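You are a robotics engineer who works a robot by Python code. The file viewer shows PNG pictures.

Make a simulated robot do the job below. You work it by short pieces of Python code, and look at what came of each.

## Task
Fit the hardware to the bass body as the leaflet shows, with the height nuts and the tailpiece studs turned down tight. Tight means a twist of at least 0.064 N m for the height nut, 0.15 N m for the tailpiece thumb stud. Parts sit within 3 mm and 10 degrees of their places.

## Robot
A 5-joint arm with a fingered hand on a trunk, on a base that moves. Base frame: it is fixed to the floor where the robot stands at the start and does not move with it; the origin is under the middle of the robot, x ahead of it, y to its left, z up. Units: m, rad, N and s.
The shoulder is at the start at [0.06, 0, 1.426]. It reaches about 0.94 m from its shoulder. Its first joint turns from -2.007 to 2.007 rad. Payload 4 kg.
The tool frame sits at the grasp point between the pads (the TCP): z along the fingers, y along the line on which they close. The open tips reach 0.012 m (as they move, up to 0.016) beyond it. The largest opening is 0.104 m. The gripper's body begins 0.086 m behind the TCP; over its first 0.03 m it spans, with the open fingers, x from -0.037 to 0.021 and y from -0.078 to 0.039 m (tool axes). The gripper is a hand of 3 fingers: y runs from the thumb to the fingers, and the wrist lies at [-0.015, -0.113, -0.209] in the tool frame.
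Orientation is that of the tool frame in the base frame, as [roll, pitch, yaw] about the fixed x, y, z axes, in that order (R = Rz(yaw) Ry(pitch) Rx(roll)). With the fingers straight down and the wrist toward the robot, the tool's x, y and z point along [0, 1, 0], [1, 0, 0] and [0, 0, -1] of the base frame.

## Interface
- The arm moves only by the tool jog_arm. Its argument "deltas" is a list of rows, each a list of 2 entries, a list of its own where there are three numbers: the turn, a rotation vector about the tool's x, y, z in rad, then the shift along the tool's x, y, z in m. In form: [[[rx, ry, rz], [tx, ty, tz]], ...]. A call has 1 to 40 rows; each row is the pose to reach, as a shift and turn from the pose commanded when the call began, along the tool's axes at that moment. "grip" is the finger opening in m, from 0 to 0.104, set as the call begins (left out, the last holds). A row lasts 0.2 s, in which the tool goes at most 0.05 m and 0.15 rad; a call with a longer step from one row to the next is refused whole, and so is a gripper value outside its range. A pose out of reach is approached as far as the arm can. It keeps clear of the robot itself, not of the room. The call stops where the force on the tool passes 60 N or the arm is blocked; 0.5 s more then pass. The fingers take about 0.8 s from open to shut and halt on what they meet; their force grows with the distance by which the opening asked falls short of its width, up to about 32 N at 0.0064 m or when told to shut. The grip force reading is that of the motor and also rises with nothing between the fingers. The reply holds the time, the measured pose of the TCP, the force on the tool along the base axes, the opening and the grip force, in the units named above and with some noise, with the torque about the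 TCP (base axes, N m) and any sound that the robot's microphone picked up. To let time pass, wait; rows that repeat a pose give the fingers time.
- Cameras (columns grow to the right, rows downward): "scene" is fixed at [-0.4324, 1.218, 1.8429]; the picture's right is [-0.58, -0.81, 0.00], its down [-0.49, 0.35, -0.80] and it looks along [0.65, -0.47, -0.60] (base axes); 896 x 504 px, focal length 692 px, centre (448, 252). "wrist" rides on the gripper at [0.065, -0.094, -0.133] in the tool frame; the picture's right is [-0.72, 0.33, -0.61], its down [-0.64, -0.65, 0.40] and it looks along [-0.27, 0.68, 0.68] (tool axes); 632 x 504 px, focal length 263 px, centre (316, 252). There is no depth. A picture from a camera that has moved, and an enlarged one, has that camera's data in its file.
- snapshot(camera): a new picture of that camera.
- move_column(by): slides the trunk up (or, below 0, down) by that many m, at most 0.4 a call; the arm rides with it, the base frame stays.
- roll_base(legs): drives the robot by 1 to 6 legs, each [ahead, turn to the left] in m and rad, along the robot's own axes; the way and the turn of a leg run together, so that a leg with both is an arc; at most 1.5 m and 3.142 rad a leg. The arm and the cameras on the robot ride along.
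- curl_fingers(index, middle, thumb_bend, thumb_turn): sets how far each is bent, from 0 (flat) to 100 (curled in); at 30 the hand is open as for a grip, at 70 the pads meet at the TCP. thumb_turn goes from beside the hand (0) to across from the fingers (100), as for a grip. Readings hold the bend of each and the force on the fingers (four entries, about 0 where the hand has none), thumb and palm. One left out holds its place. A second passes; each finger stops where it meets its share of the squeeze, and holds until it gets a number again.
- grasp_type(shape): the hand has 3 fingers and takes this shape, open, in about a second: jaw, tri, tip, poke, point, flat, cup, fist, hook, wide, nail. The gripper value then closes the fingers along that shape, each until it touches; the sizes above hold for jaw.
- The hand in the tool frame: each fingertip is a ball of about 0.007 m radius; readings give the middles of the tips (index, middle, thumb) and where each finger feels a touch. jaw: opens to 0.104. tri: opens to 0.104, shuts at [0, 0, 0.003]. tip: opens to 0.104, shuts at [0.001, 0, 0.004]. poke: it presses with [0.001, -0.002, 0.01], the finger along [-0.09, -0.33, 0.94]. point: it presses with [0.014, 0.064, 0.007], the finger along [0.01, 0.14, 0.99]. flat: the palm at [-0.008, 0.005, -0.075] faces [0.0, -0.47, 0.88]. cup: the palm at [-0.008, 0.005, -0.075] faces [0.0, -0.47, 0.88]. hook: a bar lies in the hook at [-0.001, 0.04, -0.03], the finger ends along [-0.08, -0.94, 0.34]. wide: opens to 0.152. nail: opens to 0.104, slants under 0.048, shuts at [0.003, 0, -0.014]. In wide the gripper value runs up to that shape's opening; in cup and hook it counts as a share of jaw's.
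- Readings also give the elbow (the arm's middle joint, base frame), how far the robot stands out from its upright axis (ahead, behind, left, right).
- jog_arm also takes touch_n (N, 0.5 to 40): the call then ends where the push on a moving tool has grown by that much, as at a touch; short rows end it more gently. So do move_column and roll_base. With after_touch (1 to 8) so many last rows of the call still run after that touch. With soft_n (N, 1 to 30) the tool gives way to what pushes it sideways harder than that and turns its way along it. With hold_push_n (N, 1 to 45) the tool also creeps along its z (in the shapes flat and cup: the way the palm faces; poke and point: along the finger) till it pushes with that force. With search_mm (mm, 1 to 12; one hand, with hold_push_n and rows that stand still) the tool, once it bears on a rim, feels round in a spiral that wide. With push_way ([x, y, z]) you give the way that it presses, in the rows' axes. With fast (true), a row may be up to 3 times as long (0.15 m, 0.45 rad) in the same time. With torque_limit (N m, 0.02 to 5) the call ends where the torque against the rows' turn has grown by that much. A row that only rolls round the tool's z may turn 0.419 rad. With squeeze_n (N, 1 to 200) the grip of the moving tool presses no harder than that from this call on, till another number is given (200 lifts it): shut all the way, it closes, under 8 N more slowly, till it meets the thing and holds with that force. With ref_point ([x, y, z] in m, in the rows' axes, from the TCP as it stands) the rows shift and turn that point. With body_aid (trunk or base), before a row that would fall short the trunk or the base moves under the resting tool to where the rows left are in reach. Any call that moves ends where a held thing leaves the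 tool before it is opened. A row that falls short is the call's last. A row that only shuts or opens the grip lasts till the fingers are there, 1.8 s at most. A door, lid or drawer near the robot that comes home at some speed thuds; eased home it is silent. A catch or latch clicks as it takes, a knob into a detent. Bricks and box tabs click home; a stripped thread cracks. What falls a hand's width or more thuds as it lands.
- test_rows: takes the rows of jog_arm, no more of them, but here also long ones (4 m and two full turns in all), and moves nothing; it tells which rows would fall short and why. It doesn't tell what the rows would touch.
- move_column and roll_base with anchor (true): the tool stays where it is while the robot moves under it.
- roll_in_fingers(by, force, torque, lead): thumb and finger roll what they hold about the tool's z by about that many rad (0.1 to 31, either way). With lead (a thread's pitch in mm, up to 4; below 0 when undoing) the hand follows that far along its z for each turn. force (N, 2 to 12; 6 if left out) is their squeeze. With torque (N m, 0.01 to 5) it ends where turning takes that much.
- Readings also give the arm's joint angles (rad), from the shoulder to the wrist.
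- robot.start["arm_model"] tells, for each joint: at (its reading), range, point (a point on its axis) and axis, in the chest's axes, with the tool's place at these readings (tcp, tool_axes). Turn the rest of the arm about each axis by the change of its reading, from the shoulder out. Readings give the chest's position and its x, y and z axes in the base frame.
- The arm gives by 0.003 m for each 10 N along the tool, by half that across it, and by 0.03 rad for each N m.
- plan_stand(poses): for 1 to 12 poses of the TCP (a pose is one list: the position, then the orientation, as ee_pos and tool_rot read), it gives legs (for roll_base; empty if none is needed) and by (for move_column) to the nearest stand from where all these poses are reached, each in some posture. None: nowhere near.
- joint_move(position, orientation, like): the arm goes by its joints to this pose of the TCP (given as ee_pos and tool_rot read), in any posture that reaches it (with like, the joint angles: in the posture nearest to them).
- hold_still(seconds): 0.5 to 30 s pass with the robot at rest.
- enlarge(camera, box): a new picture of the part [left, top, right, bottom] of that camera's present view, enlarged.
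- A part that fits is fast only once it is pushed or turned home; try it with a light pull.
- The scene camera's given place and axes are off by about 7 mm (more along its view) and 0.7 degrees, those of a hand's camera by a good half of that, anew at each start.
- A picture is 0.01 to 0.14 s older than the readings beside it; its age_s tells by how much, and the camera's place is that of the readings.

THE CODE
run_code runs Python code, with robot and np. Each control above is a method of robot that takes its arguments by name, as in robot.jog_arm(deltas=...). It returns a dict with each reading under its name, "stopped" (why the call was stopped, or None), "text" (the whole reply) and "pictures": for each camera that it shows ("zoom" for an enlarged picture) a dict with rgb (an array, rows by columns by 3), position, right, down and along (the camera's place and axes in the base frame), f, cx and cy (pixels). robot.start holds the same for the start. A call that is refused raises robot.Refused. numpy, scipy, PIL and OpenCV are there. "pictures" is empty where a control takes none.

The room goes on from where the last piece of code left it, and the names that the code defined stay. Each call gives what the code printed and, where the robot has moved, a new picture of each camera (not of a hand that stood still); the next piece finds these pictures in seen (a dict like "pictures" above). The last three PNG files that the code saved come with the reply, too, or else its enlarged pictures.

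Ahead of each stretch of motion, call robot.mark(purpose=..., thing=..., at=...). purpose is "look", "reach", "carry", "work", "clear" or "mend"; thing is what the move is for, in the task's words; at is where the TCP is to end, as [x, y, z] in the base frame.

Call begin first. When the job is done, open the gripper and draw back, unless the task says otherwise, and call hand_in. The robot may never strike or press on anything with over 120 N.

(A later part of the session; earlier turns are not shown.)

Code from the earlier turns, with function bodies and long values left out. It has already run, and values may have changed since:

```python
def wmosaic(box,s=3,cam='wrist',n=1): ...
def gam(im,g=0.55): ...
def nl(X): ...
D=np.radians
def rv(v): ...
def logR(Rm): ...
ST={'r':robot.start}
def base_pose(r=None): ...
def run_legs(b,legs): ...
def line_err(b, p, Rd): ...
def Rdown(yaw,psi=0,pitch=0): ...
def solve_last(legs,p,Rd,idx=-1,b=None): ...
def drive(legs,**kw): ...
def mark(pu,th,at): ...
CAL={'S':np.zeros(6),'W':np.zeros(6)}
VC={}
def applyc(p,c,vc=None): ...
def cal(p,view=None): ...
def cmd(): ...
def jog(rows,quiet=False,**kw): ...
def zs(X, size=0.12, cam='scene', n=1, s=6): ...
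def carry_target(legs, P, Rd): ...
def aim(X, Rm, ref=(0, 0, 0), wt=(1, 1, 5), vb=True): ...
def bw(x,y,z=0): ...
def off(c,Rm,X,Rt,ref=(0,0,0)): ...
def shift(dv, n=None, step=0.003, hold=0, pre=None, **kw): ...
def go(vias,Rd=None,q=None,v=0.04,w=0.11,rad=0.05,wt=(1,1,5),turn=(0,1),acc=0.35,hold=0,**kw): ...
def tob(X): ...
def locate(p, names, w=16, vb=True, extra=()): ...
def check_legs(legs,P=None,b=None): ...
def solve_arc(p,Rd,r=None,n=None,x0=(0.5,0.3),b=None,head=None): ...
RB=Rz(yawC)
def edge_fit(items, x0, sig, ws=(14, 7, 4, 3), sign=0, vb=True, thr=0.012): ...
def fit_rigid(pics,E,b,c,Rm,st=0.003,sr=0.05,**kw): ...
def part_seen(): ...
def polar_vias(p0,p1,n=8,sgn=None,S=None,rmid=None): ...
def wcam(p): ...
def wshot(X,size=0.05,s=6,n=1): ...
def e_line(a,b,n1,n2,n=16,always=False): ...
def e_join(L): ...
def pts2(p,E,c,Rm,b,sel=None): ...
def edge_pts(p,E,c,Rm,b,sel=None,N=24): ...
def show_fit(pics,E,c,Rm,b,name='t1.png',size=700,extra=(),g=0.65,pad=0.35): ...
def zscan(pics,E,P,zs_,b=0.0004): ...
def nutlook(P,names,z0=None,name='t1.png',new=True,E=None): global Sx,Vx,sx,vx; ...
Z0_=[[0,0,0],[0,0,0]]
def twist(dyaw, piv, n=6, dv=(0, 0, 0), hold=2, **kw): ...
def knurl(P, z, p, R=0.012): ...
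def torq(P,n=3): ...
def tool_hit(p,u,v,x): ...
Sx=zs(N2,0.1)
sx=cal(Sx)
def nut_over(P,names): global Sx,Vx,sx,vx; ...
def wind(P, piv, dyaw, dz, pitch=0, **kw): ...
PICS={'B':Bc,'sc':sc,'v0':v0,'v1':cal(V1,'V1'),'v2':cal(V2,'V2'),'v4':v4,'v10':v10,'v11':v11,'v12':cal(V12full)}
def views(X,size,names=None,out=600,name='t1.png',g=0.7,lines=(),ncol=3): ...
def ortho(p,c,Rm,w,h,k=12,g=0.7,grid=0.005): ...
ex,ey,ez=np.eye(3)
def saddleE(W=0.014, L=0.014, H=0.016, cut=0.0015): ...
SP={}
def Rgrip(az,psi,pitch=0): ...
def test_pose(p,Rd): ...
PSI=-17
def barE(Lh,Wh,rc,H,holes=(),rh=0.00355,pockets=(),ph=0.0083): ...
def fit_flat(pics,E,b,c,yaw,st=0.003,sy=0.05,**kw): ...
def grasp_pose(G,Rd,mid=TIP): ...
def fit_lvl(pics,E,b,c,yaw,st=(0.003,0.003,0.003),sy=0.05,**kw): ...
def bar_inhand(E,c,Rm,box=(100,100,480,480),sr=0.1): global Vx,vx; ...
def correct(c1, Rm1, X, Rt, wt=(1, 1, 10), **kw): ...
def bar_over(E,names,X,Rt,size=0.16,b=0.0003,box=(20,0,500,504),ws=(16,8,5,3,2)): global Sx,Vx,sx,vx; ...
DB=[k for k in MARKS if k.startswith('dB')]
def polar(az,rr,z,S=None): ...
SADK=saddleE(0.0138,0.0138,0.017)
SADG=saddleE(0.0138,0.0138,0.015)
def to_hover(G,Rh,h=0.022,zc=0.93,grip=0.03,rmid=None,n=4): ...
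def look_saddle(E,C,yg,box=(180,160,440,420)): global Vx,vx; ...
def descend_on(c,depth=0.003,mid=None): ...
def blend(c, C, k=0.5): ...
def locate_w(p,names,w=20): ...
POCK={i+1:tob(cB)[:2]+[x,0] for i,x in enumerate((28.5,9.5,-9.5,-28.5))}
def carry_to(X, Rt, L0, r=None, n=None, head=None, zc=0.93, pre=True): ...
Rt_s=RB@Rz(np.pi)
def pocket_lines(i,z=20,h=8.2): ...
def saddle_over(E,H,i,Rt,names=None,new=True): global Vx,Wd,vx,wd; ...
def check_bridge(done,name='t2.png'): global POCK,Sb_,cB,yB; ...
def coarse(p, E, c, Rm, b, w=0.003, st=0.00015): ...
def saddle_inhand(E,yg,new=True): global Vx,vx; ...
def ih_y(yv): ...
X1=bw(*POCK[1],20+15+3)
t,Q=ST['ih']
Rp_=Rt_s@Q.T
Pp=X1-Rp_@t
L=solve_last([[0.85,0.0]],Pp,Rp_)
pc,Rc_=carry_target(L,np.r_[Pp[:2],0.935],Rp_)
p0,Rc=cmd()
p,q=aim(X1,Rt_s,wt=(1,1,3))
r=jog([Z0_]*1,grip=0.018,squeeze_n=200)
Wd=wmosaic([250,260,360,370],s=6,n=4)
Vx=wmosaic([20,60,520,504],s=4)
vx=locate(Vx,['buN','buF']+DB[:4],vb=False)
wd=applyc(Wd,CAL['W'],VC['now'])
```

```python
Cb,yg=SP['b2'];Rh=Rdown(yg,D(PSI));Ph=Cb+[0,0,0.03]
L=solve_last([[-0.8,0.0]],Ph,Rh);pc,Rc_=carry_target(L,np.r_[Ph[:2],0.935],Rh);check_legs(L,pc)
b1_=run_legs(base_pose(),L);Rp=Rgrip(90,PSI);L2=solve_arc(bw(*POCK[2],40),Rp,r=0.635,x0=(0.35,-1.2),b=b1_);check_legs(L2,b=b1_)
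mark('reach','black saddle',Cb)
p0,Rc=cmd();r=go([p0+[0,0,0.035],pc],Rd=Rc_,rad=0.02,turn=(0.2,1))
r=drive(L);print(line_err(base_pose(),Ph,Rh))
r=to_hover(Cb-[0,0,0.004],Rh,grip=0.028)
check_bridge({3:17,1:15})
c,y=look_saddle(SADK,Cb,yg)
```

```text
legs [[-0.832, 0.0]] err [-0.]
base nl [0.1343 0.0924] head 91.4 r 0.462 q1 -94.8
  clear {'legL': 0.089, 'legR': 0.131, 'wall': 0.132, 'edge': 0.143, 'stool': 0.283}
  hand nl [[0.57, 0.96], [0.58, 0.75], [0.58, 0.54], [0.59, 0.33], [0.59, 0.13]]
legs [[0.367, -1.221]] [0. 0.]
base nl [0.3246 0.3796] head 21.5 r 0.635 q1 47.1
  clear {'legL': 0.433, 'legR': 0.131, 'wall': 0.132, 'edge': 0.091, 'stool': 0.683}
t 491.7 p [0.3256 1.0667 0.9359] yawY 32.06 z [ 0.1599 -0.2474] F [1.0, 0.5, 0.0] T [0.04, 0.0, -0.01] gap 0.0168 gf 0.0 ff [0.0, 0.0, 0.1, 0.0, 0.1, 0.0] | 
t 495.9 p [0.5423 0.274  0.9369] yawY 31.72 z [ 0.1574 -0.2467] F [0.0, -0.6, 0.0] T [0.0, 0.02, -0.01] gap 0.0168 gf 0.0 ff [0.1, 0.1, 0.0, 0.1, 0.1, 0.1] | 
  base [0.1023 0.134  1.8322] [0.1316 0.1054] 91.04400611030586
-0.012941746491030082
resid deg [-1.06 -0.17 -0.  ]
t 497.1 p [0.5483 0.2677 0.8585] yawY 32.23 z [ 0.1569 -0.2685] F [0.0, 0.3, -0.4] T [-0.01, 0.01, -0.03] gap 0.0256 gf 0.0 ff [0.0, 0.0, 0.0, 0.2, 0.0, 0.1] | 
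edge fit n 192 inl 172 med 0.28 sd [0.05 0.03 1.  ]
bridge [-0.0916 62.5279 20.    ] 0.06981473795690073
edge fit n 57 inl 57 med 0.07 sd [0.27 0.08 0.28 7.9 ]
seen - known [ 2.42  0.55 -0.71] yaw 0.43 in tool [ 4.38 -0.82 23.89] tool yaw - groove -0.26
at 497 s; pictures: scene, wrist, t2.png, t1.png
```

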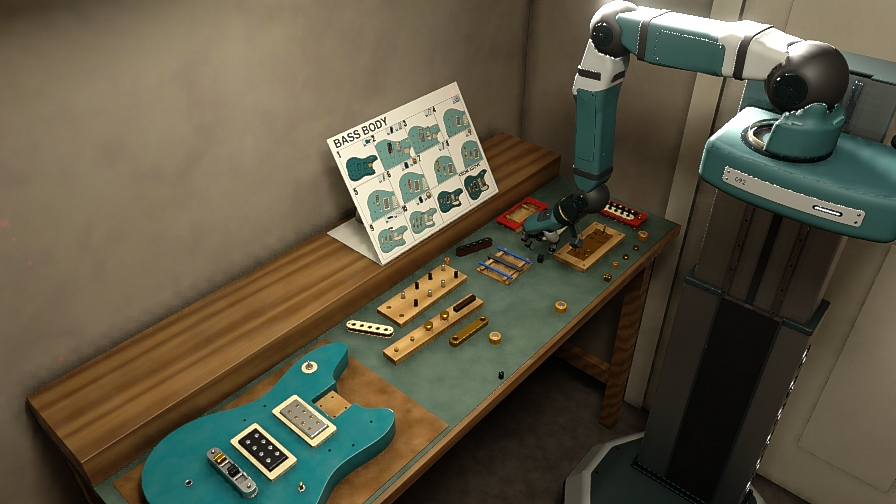

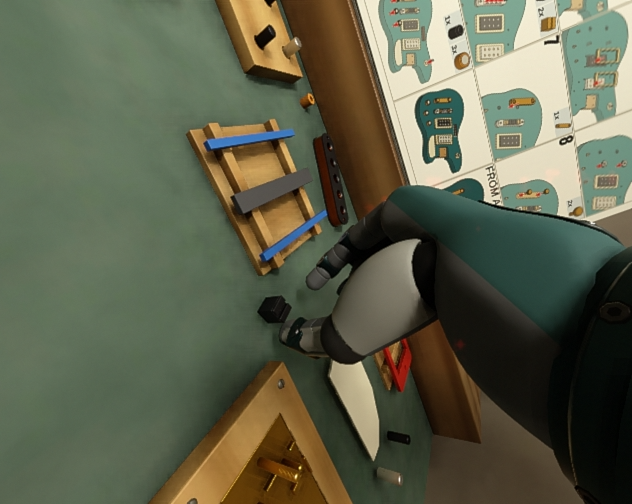

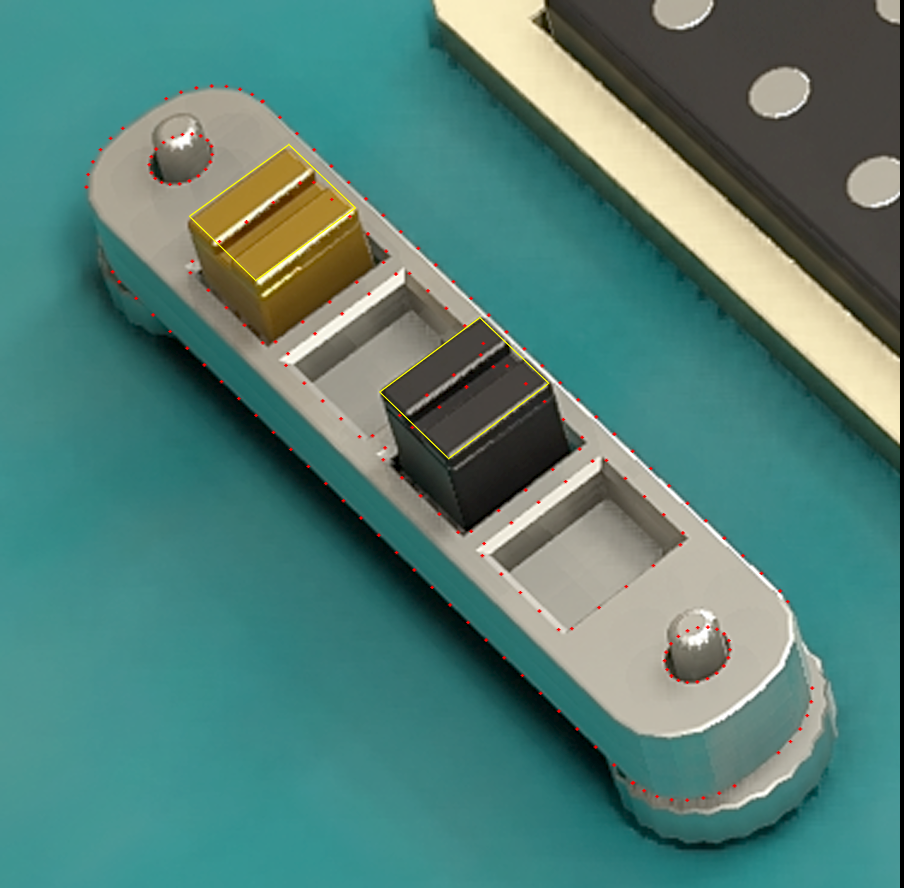

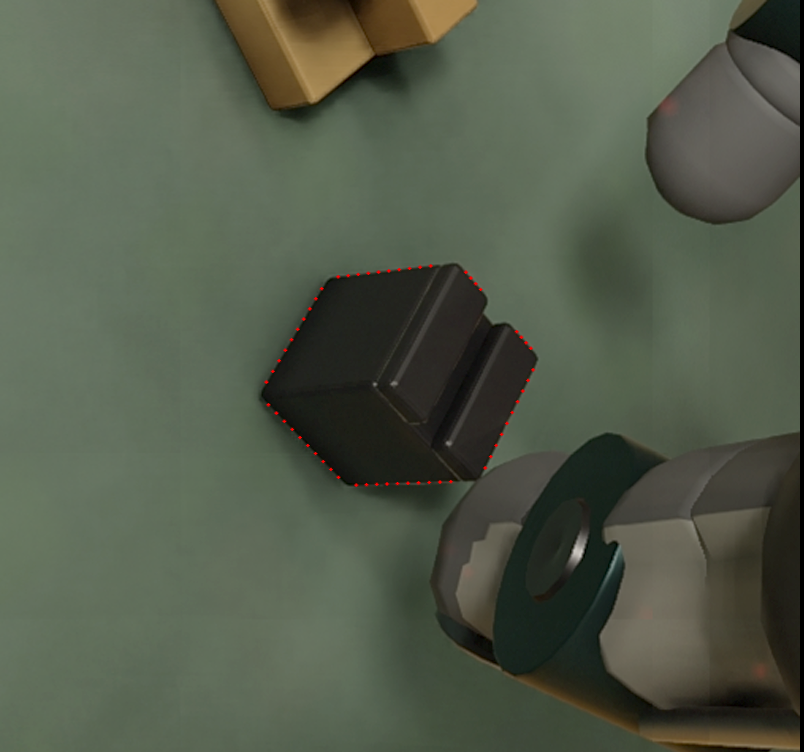

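```python
V16=wmosaic([280,330,460,504],s=6,n=2);PICS['v16']=cal(V16)
TIP=np.array([0.0003,0.0,0.0037])
cc=blend(c,Cb,0.3);r=descend_on(cc,depth=0.0040)
r=jog([Z0_]*4,grip=0.0,squeeze_n=8);print(r['fingertips'])
mark('carry','black saddle',bw(*POCK[2],31))
r=shift([0,0,0.022],n=3)
c1,Rm1=saddle_inhand(SADK,y)
```

```text
descend [  0.19  -2.52 -24.24]
t 498.2 p [0.5475 0.2646 0.8339] yawY 31.72 z [ 0.154  -0.2691] F [0.0, -1.2, -0.5] T [0.04, 0.01, 0.0] gap 0.0256 gf 0.0 ff [0.0, 0.1, 0.0, 0.0, 0.1, 0.0] | 
t 500.2 p [0.5475 0.2647 0.8341] yawY 31.70 z [ 0.1554 -0.2682] F [1.2, -0.8, -0.3] T [-0.03, 0.0, 0.02] gap 0.0100 gf 8.4 ff [7.5, 0.0, 0.0, 0.1, 7.5, 0.0] | mean force: [0.13, 0.05, 0.12] / touch: [[0.0018, 0.0074, 0.0039], -, [-0.0008, -0.0062, 0.0026]]
[[0.0018, 0.0124, 0.0036], [-0.0078, -0.0026, -0.0562], [-0.0007, -0.0115, 0.0032]]
t 501.3 p [0.5483 0.2647 0.8556] yawY 31.70 z [ 0.1554 -0.2682] F [-0.2, 0.2, -0.4] T [0.01, -0.04, -0.01] gap 0.0100 gf 8.0 ff [7.5, 0.0, 0.0, 0.0, 7.5, 0.0] | touch: [[0.0013, 0.0073, 0.004], -, [0.0002, -0.0057, 0.0039]]
edge fit n 43 inl 43 med 0.09 sd [ 0.34  0.12  0.24  9.52 12.97 11.72]
in hand (seen) mm [ 0.29  3.63 -0.91] [15.87 13.48 85.95] lag mm [ 0.99 -0.09  0.49]
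tilt deg [-0.8153 -2.4626]
at 501 s; pictures: scene, wrist, t1.png
```

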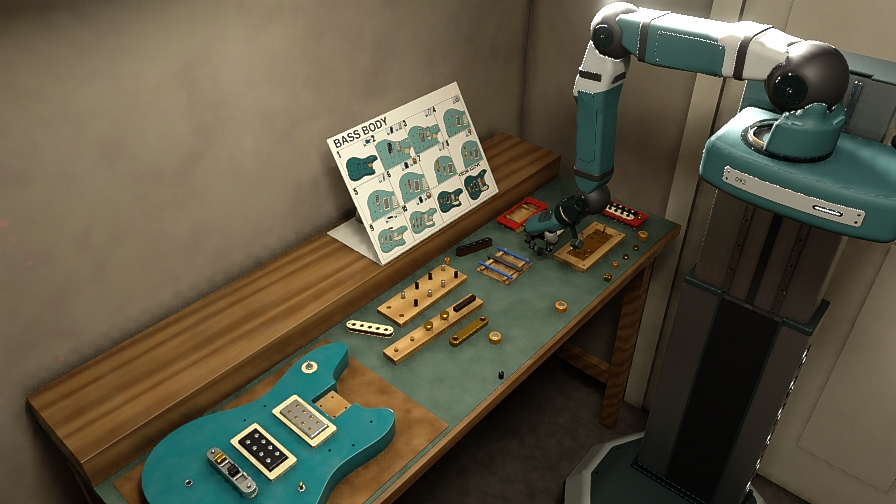

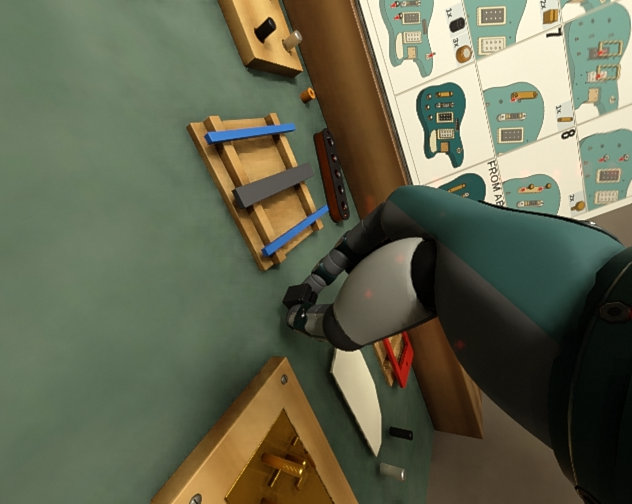

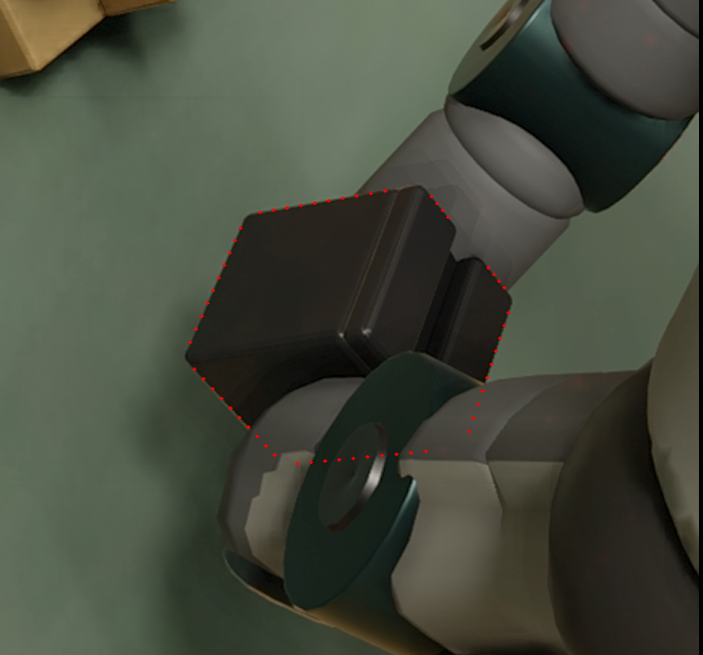

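```python
ih_y(0.0025)
Rt_a=RB.copy();X2=bw(*POCK[2],20+17+12);t,Q=ST['ih'];Rp_=Rt_a@Q.T;Pp=X2-Rp_@t;print(np.degrees(logR(Rp_@Rp.T)))
L=solve_arc(Pp,Rp_,r=0.635,x0=(0.36,-1.2));p0,Rc=cmd();check_legs(L,p0)
pc,Rc_=carry_target(L,np.r_[Pp[:2],0.935],Rp_);print(nl(pc))
```

```text
in hand [ 1.04  2.5  -2.43]
[ 2.3622 -1.3147 -2.9284]
legs [[0.337, -1.068]] [0. 0.]
base nl [0.2888 0.3871] head 29.9 r 0.635 q1 34.6
  clear {'legL': 0.433, 'legR': 0.144, 'wall': 0.148, 'edge': 0.106, 'stool': 0.686}
  hand nl [[0.59, 0.12], [0.59, 0.08], [0.58, 0.05], [0.56, 0.02], [0.53, -0.01]]
[-0.2409  0.6835]
at 501 s; pictures: none, as the robot has not moved
```

```python
up=np.r_[p0[:2],0.93]
r=go([up]+list(polar_vias(up,pc,8,rmid=0.5)),Rd=Rc_,rad=0.04,v=0.045,w=0.13)
r=drive(L);print(line_err(base_pose(),Pp,Rp_))
p,q=aim(X2,Rt_a,wt=(1,1,3))
r=go([p+[0,0,0.01],p],q=q,rad=0.008,v=0.025)
def saddle_tri(E,H,i,Rt,names=None):
    global Vx,Sx,vx,sx,Wd,wd
    X=bw(*POCK[i],20+H)
    Vx=wmosaic([20,60,520,504],s=4);Wd=wmosaic([250,260,360,370],s=6,n=3);Sx=zs(X,0.08,n=3)
    vx=locate(Vx,names or ['buN']+DB);sx=cal(Sx);wd=applyc(Wd,CAL['W'],VC['now']);wd['rgb']=gam(wd['rgb'],0.7)
    c,Rm=part_seen();print('by hand:',end=' ');off(c,Rm,X,Rt)
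    c1,Rm1=fit_rigid([wd,sx],E,0.0005,c,Rm,st=0.002,sr=0.02,ws=(10,6,4,3,2));print('both:',end=' ');off(c1,Rm1,X,Rt)
    print('bottom',np.round(tob(c1-Rm1[:,2]*H/1000)-np.r_[POCK[i],20],2))
    show_fit([wd,sx],E,c1,Rm1,0.0005,extra=[pocket_lines(i)],size=850,pad=0.15)
    return c1,Rm1
c1,Rm1=saddle_tri(SADK,17,2,Rt_a)
```

```text
t 507.6 p [-0.4004  0.604   0.9339] yawY 162.54 z [0.0691 0.3171] F [0.8, 0.3, -0.6] T [0.0, 0.02, -0.01] gap 0.0099 gf 7.6 ff [6.8, 0.0, 0.0, 0.0, 6.8, 0.1] | touch: [[0.0006, 0.0092, 0.0043], -, [0.0006, -0.0048, 0.0032]]
t 511.1 p [0.3697 1.106  0.934 ] yawY 100.30 z [0.3107 0.088 ] F [-0.2, -0.3, -0.1] T [0.03, -0.02, 0.04] gap 0.0108 gf 8.0 ff [7.5, 0.0, 0.1, 0.0, 7.5, 0.0] | touch: [[0.0008, 0.0078, 0.0034], -, [0.0015, -0.0057, 0.0037]]
  base [0.1904 0.445  0.7481] [0.2919 0.3861] 28.928607806296814
0.004067136864291443
aim [0.3576 1.1089 0.9113] resid deg [0.05 0.29 0.03]
t 512.0 p [0.3573 1.108  0.9107] yawY 101.08 z [0.3038 0.0967] F [-0.2, 0.3, -0.4] T [-0.02, -0.01, 0.01] gap 0.0106 gf 8.1 ff [7.5, 0.1, 0.0, 0.0, 7.4, 0.0] | touch: [[0.0013, 0.0069, 0.0034], -, [0.0002, -0.0064, 0.0032]]
  locate [-0.1  -1.91 -0.47  0.1   0.36 -0.83] res [ 0.5 -0.1  0.1 -0.4  0.1  0.1 -0.2  0.   0.1  0.1 -0.  -0.  -0.1  0.1 -0.3 -0.  -0.1  0.2]
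by hand: off mm (body axes) [-0.71 -1.95 11.98] deg [ 0.13  0.28 -0.02]
edge fit n 78 inl 68 med 0.32 sd [ 0.16  0.11  0.08 10.96 13.37 12.41]
both: off mm (body axes) [-0.45 -2.16 11.95] deg [ 2.19 -0.52 -3.56]
bottom [-0.27 -1.52 11.97]
at 512 s; pictures: scene, wrist, t1.png
```

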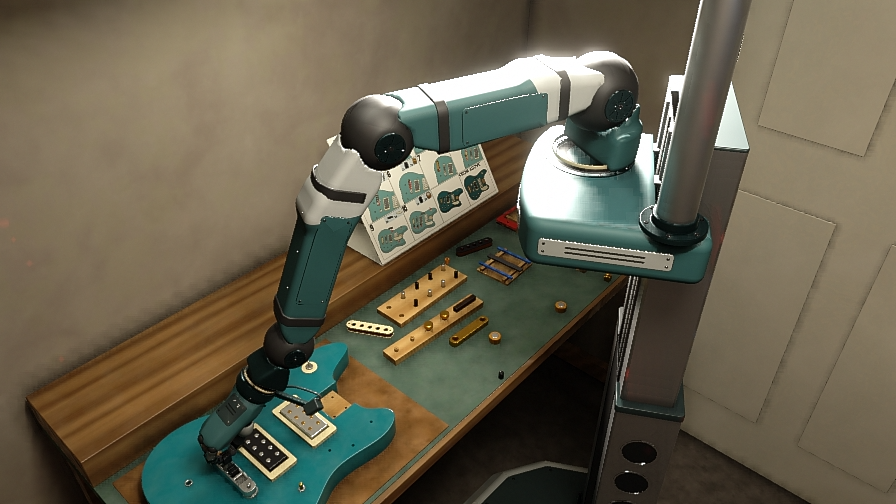

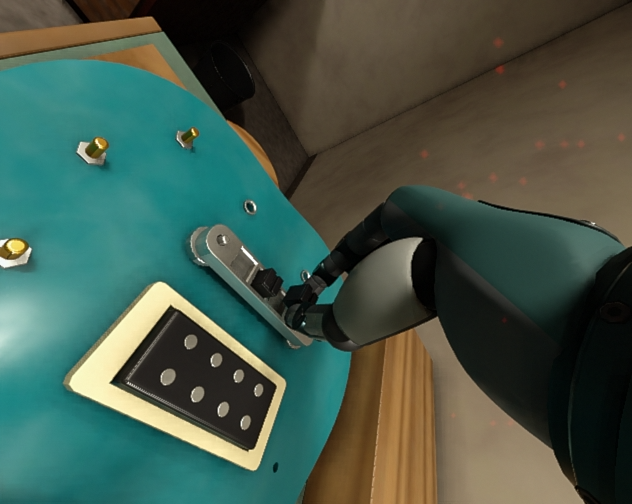

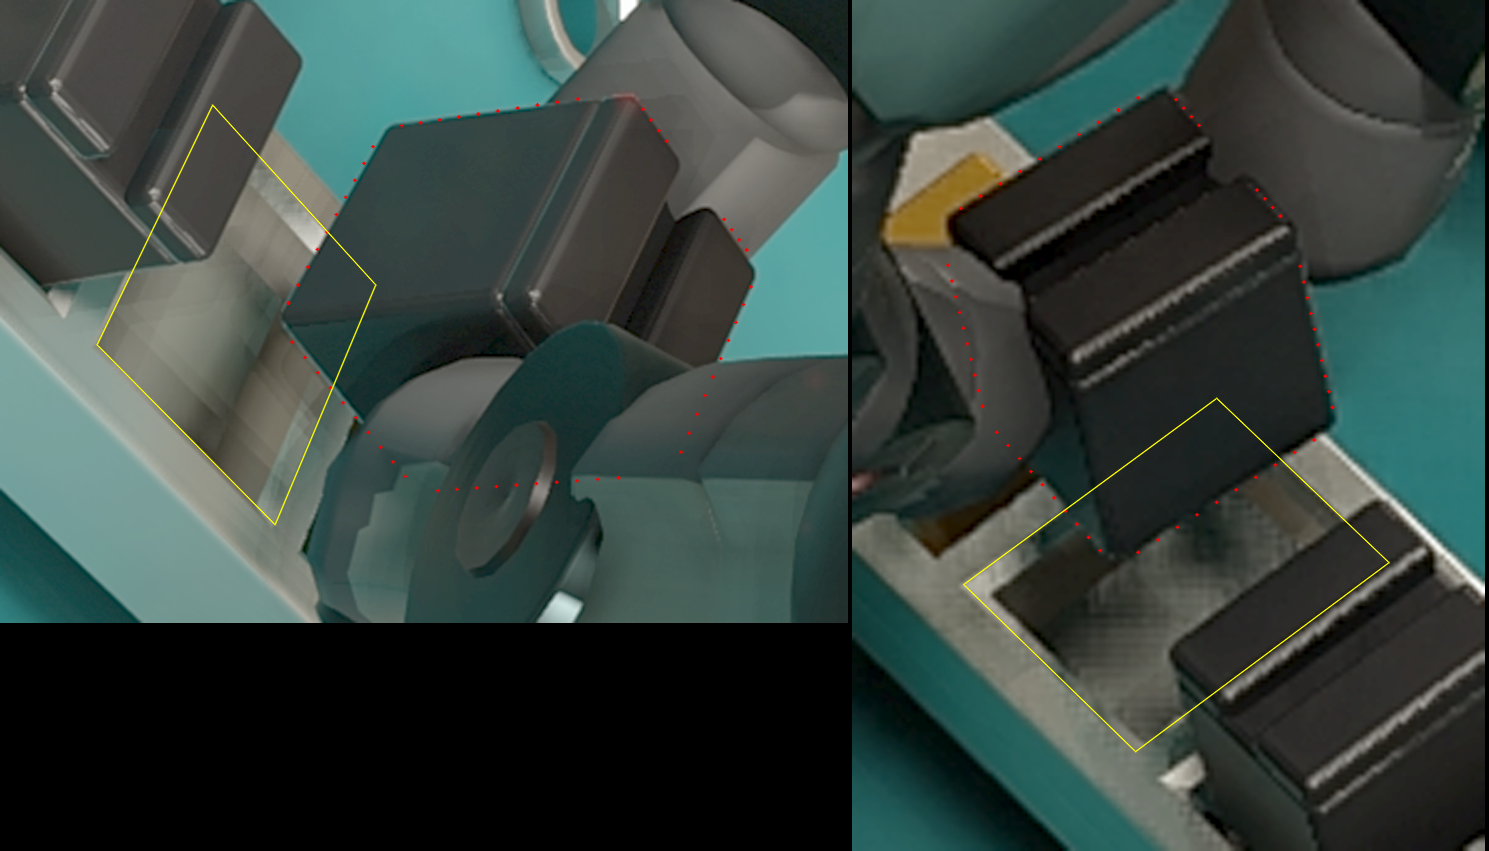

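```python
r=correct(c1,Rm1,bw(*POCK[2],20+17+2),Rt_a,wt=(1,1,1.6))
c1,Rm1=saddle_tri(SADK,17,2,Rt_a)
```

```text
move mm [ 0.61  2.13 -9.8 ] resid deg [-0.82 -1.76 -0.6 ]
t 513.0 p [0.3567 1.1117 0.9018] yawY 104.13 z [0.3345 0.0682] F [0.7, 0.7, -0.4] T [0.01, 0.01, -0.01] gap 0.0106 gf 7.9 ff [7.5, 0.0, 0.1, 0.1, 7.5, 0.0] | touch: [[-0.0004, 0.0079, 0.0027], -, [0.0006, -0.0055, 0.0026]]
  locate [0.04 0.13 0.26 0.05 0.17 0.37] res [-0.  -0.5  0.2  0.1  0.1  0.1  0.   0.1 -0.   0.1  0.1 -0.1 -0.2  0.1  0.  -0.1 -0.3  0.1]
by hand: off mm (body axes) [0.4  0.6  2.22] deg [-0.8  -1.91 -0.51]
edge fit n 65 inl 61 med 0.32 sd [ 0.12  0.15  0.11 15.65 11.83 12.77]
both: off mm (body axes) [ 0.89 -0.03  2.06] deg [ 2.65 -5.16  5.65]
bottom [2.38 0.82 2.14]
at 513 s; pictures: scene, wrist, t1.png
```

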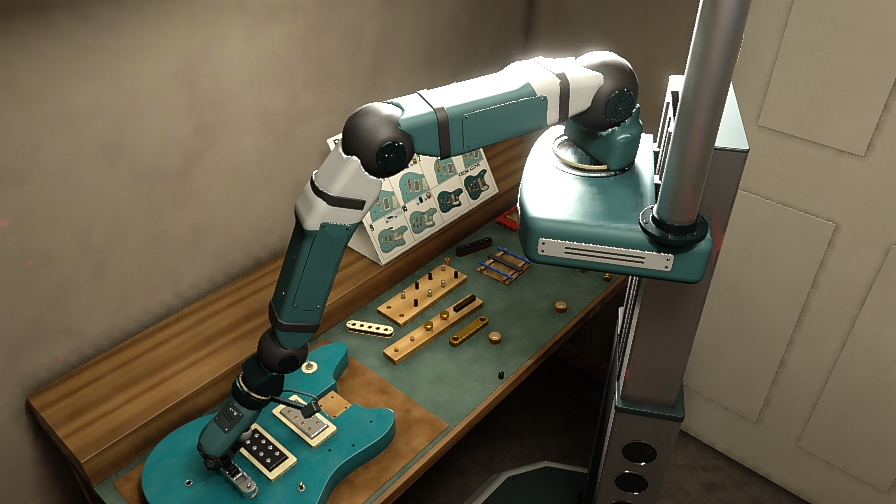

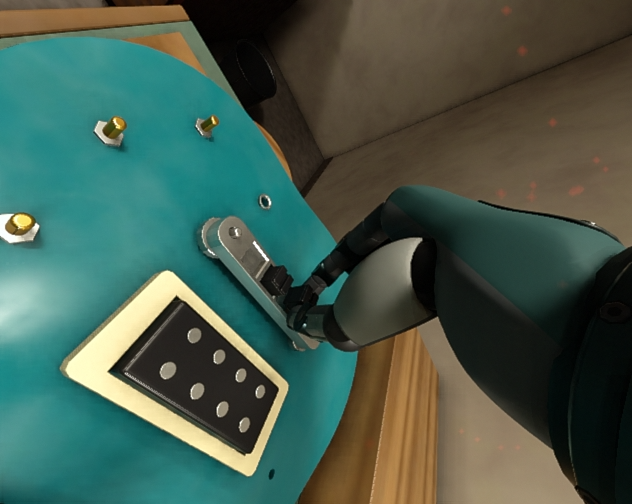

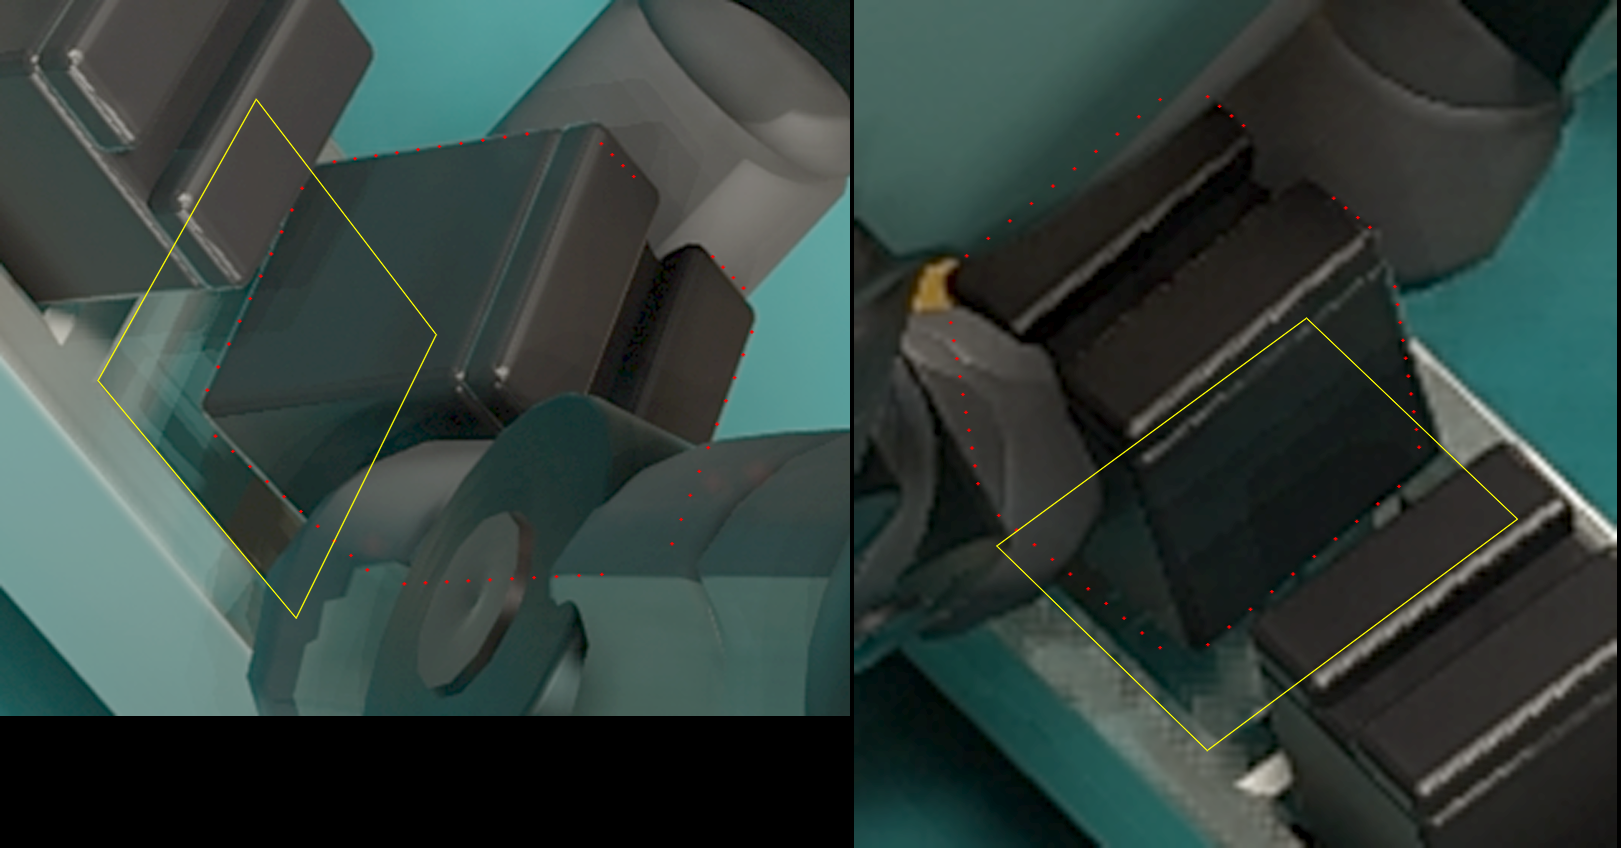

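```python
c,Rm=part_seen();print(np.round(tob(c-Rm[:,2]*0.017)-np.r_[POCK[2],20],2))
def boxl(c,Rm,H,W=0.0138):
    P=lambda a,b,z: c+Rm@np.array([a*W/2,b*W/2,z]);C4=((1,1),(1,-1),(-1,-1),(-1,1),(1,1))
    return [np.array([P(a,b,z) for a,b in C4]) for z in(0,-H)]+[np.array([P(a,b,0),P(a,b,-H)]) for a,b in C4[:4]]
show_fit([wd,sx],SADK,c,Rm,0.0005,extra=boxl(c,Rm,0.017),size=850,pad=0.15,g=0.5)
```

```text
[0.97 0.36 2.23]
at 513 s; pictures: t1.png
```

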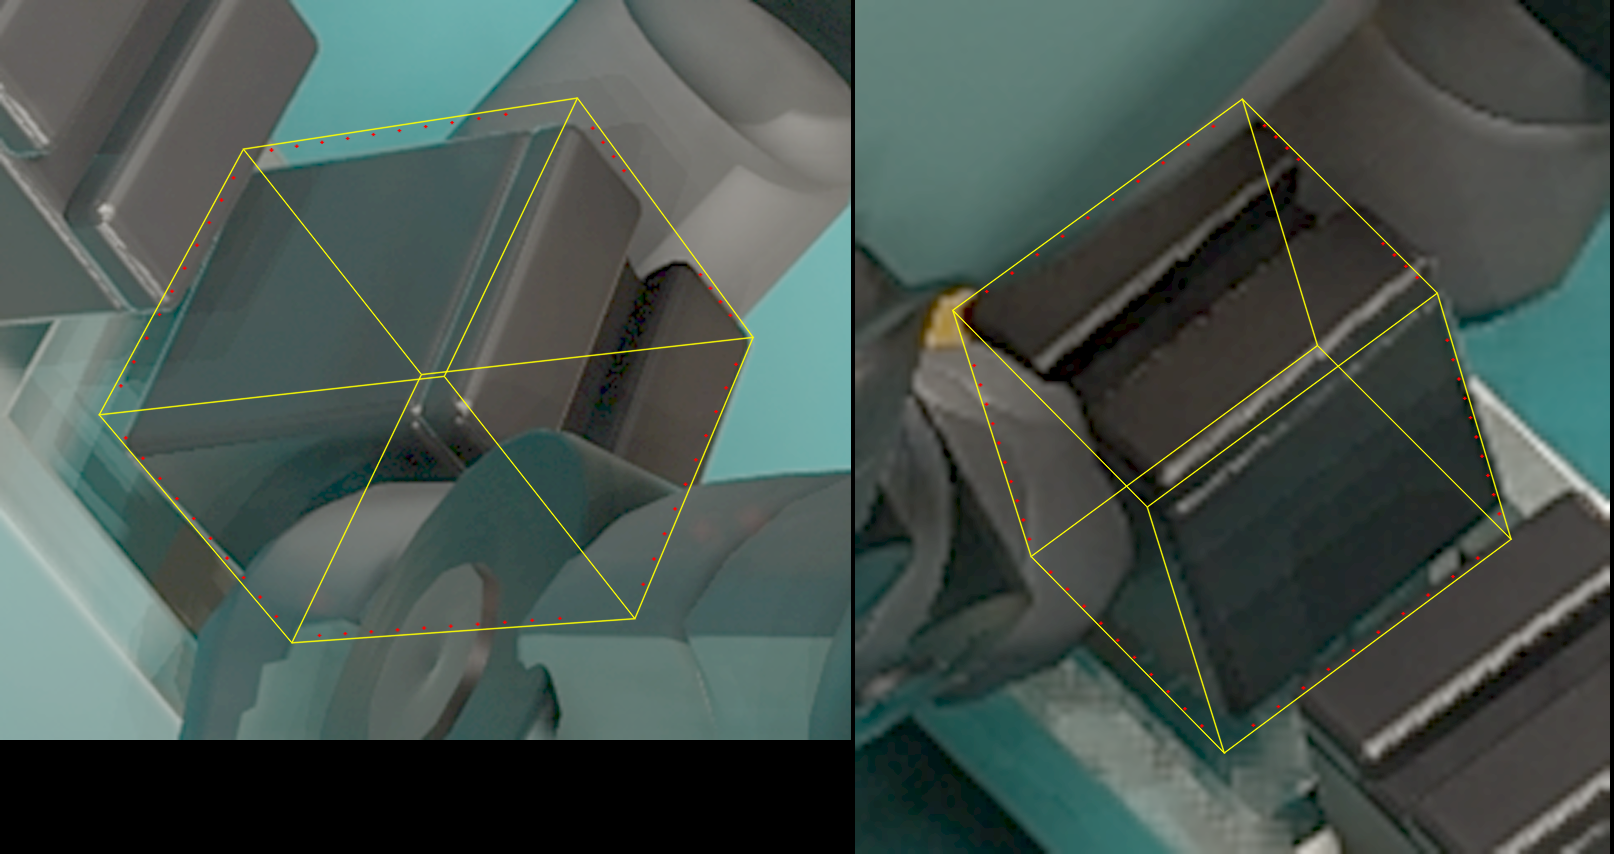

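```python
def subE(E,m): return tuple(a[m] for a in E)
P_=SADK[0];W2=0.0069
mS=(np.isclose(P_[:,0],-W2)&np.isclose(P_[:,2],-0.017)&(P_[:,1]<0.002))|(np.isclose(P_[:,0],-W2)&np.isclose(P_[:,1],-W2))|(np.isclose(P_[:,0],W2)&np.isclose(P_[:,2],0))|(np.isclose(P_[:,1],-W2)&np.isclose(P_[:,2],0))
mW=~(np.isclose(P_[:,0],W2)&np.isclose(P_[:,1],-W2))&~(np.isclose(P_[:,1],-W2)&(P_[:,0]>-0.001)&(P_[:,2]<-0.01))&~(np.isclose(P_[:,0],W2)&(P_[:,1]<0.0))
cw=coarse(wd,subE(SADK,mW),c,Rm,0.0005,w=0.0015,st=0.0001)
mk=lambda E:(lambda x:(E,cw+x[:3],rv(x[3:])@Rm,0.0005))
x=edge_fit([(wd,mk(subE(SADK,mW))),(sx,mk(subE(SADK,mS)))],np.zeros(6),np.r_[[0.001]*3,[0.02]*3],ws=(5,4,3,2),thr=0.006)
c1,Rm1=cw+x[:3],rv(x[3:])@Rm;off(c1,Rm1,bw(*POCK[2],37),Rt_a);bo=tob(c1-Rm1[:,2]*0.017)-np.r_[POCK[2],20];print('bottom',bo)
show_fit([wd,sx],SADK,c1,Rm1,0.0005,size=850,pad=0.15,g=0.5)
```

```text
edge fit n 58 inl 56 med 0.36 sd [ 0.15  0.11  0.09 11.1  12.22 15.17]
off mm (body axes) [1.16 0.24 2.53] deg [-0.87 -1.86  3.16]
bottom [ 1.7157 -0.0031  2.5378]
at 513 s; pictures: t1.png
```

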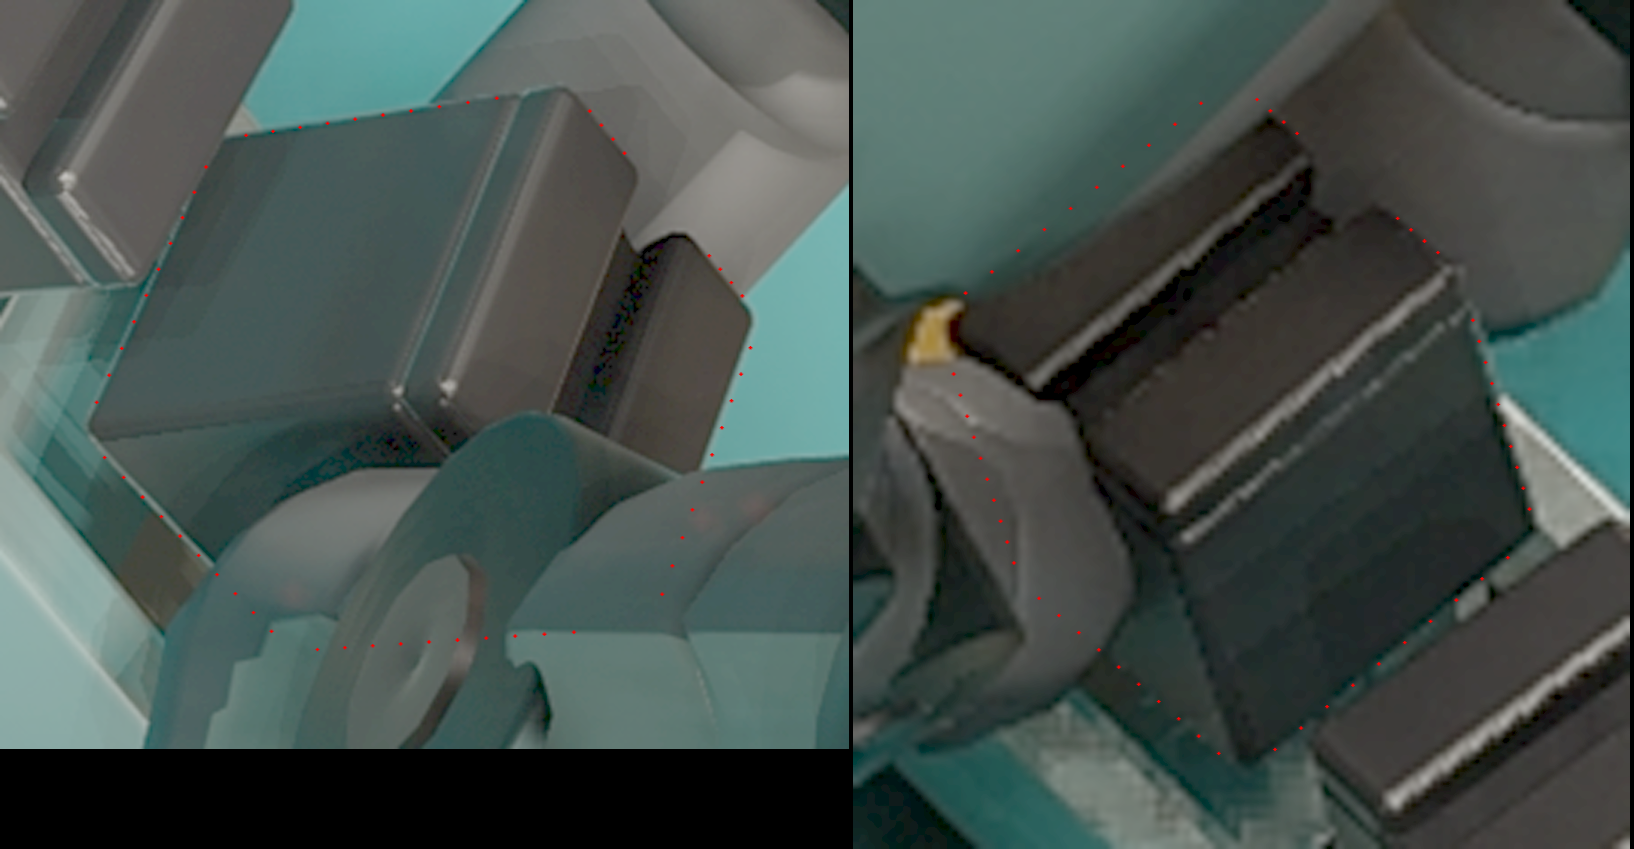

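```python
r=correct(c1,Rm1,bw(*POCK[2],20+17+1.5),Rt_a,wt=(1,1,3));print(r['fingertips'])
def saddle_tri(E,H,i,Rt,names=None,new=True):
    global Vx,Sx,vx,sx,Wd,wd
    X=bw(*POCK[i],20+H);h=H/1000
    if new: Vx=wmosaic([20,60,520,504],s=4);Wd=wmosaic([250,260,360,370],s=6,n=3);Sx=zs(X,0.08,n=3)
    vx=locate(Vx,names or ['buN']+DB,vb=False);sx=cal(Sx);wd=applyc(Wd,CAL['W'],VC['now']);wd['rgb']=gam(wd['rgb'],0.7)
    c,Rm=part_seen();print('by hand:',end=' ');off(c,Rm,X,Rt);P_=E[0];ic=np.isclose
    mS=(ic(P_[:,0],-W2)&ic(P_[:,2],-h)&(P_[:,1]<0.002))|(ic(P_[:,0],-W2)&ic(P_[:,1],-W2))|(ic(P_[:,1],-W2)&ic(P_[:,2],0))
    ES=e_join([subE(E,mS),e_line([-W2+0.0003,-0.005,-0.0003],[-W2+0.0003,0.005,-0.0003],-ex,ez,10,True)]) if False else subE(E,mS)
    mW=~(ic(P_[:,0],W2)&ic(P_[:,1],-W2))&~(ic(P_[:,1],-W2)&(P_[:,0]>-0.001)&(P_[:,2]<-0.01))&~(ic(P_[:,0],W2)&(P_[:,1]<0.0))
    cw=coarse(wd,subE(E,mW),c,Rm,0.0005,w=0.0015,st=0.0001)
    mk=lambda E_:(lambda x:(E_,cw+x[:3],rv(x[3:])@Rm,0.0005))
    x=edge_fit([(wd,mk(subE(E,mW))),(sx,mk(ES))],np.zeros(6),np.r_[[0.001]*3,[0.02]*3],ws=(5,4,3,2),thr=0.006)
    c1,Rm1=cw+x[:3],rv(x[3:])@Rm;off(c1,Rm1,X,Rt);print('bottom',np.round(tob(c1-Rm1[:,2]*h)-np.r_[POCK[i],20],2))
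    show_fit([wd,sx],E,c1,Rm1,0.0005,extra=[pocket_lines(i)],size=850,pad=0.15,g=0.55)
    return c1,Rm1
c1,Rm1=saddle_tri(SADK,17,2,Rt_a)
```

```text
move mm [-1.35 -0.24 -1.09] resid deg [0.2  0.45 0.04]
t 513.6 p [0.3555 1.1115 0.8999] yawY 100.85 z [0.2954 0.059 ] F [-0.4, -0.6, 0.3] T [0.0, 0.01, 0.0] gap 0.0106 gf 7.8 ff [7.5, 0.0, 0.0, 0.1, 7.4, 0.0] | touch: [[0.001, 0.0079, 0.0033], -, [-0.0001, -0.0062, 0.0028]]
[[0.0007, 0.012, 0.004], [-0.0077, -0.002, -0.0595], [0.0002, -0.01, 0.0024]]
by hand: off mm (body axes) [-0.08 -0.2   1.49] deg [0.21 0.41 0.2 ]
edge fit n 46 inl 42 med 0.26 sd [ 0.12  0.11  0.08 12.72 12.02 12.45]
off mm (body axes) [-0.05 -0.05  1.35] deg [-0.62  1.03  0.62]
bottom [-0.35 -0.23  1.35]
at 514 s; pictures: scene, wrist, t1.png
```

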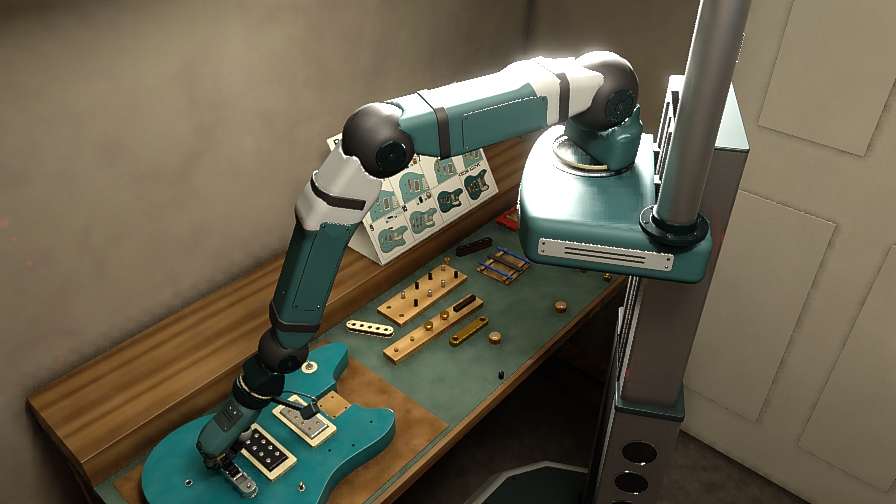

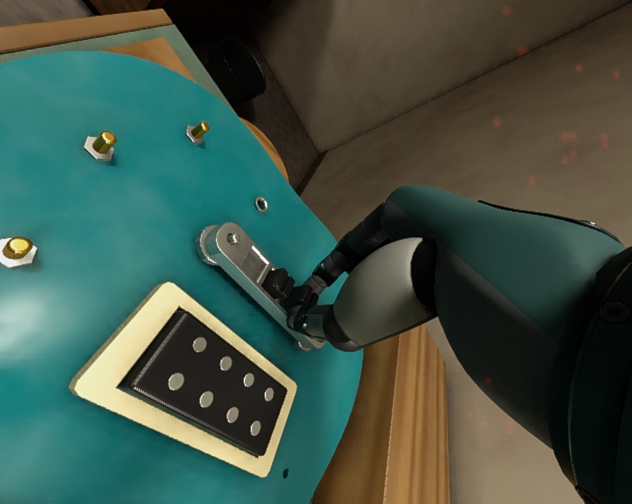

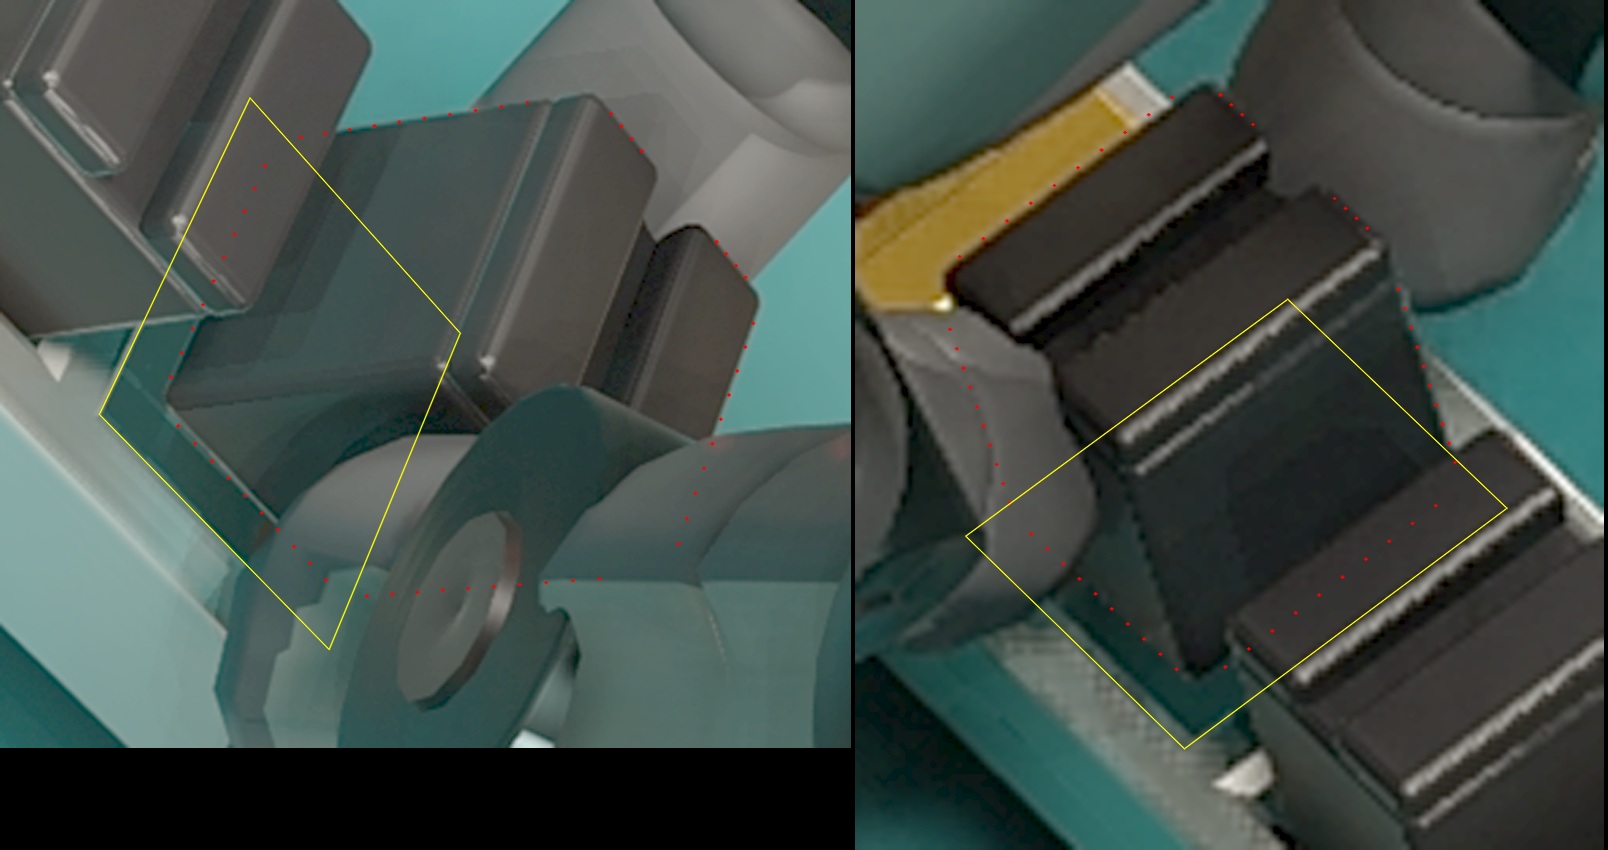

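```python
r=shift([0,0,-0.0095],step=0.0015,pre=RB@np.array([0.0001,0.0002,0]),touch_n=2.5);print(r['fingertips'])
c1,Rm1=saddle_tri(SADK,17,2,Rt_a)
```

```text
t 515.2 p [0.3556 1.1113 0.8969] yawY 100.85 z [0.2954 0.059 ] F [-0.4, 0.2, -0.3] T [-0.02, 0.0, -0.02] gap 0.0086 gf 8.2 ff [5.9, 0.0, 0.1, 0.1, 5.6, 0.0] STOPPED: stopped in row 5: the force on the tool changed by as much as was asked; the commanded pose now lies on the row's line, as far along as the tool got | touch: [[0.0006, 0.0073, 0.0041], -, [0.0005, -0.006, 0.003]] / stopped in row 5: the force on the tool changed by as much as was asked; the commanded pose now lies on the row's line, as far along as the tool got
[[0.0012, 0.0098, 0.0039], [-0.0077, -0.002, -0.0595], [-0.0002, -0.0104, 0.0032]]
by hand: off mm (body axes) [ 0.08  0.65 -2.47] deg [0.3  0.46 0.02]
edge fit n 38 inl 30 med 0.22 sd [ 0.19  0.15  0.1  13.69 16.28 19.02]
off mm (body axes) [-0.08  0.82 -2.73] deg [-0.03  0.83 -0.55]
bottom [-0.32  0.81 -2.72]
at 515 s; pictures: scene, wrist, t1.png
```

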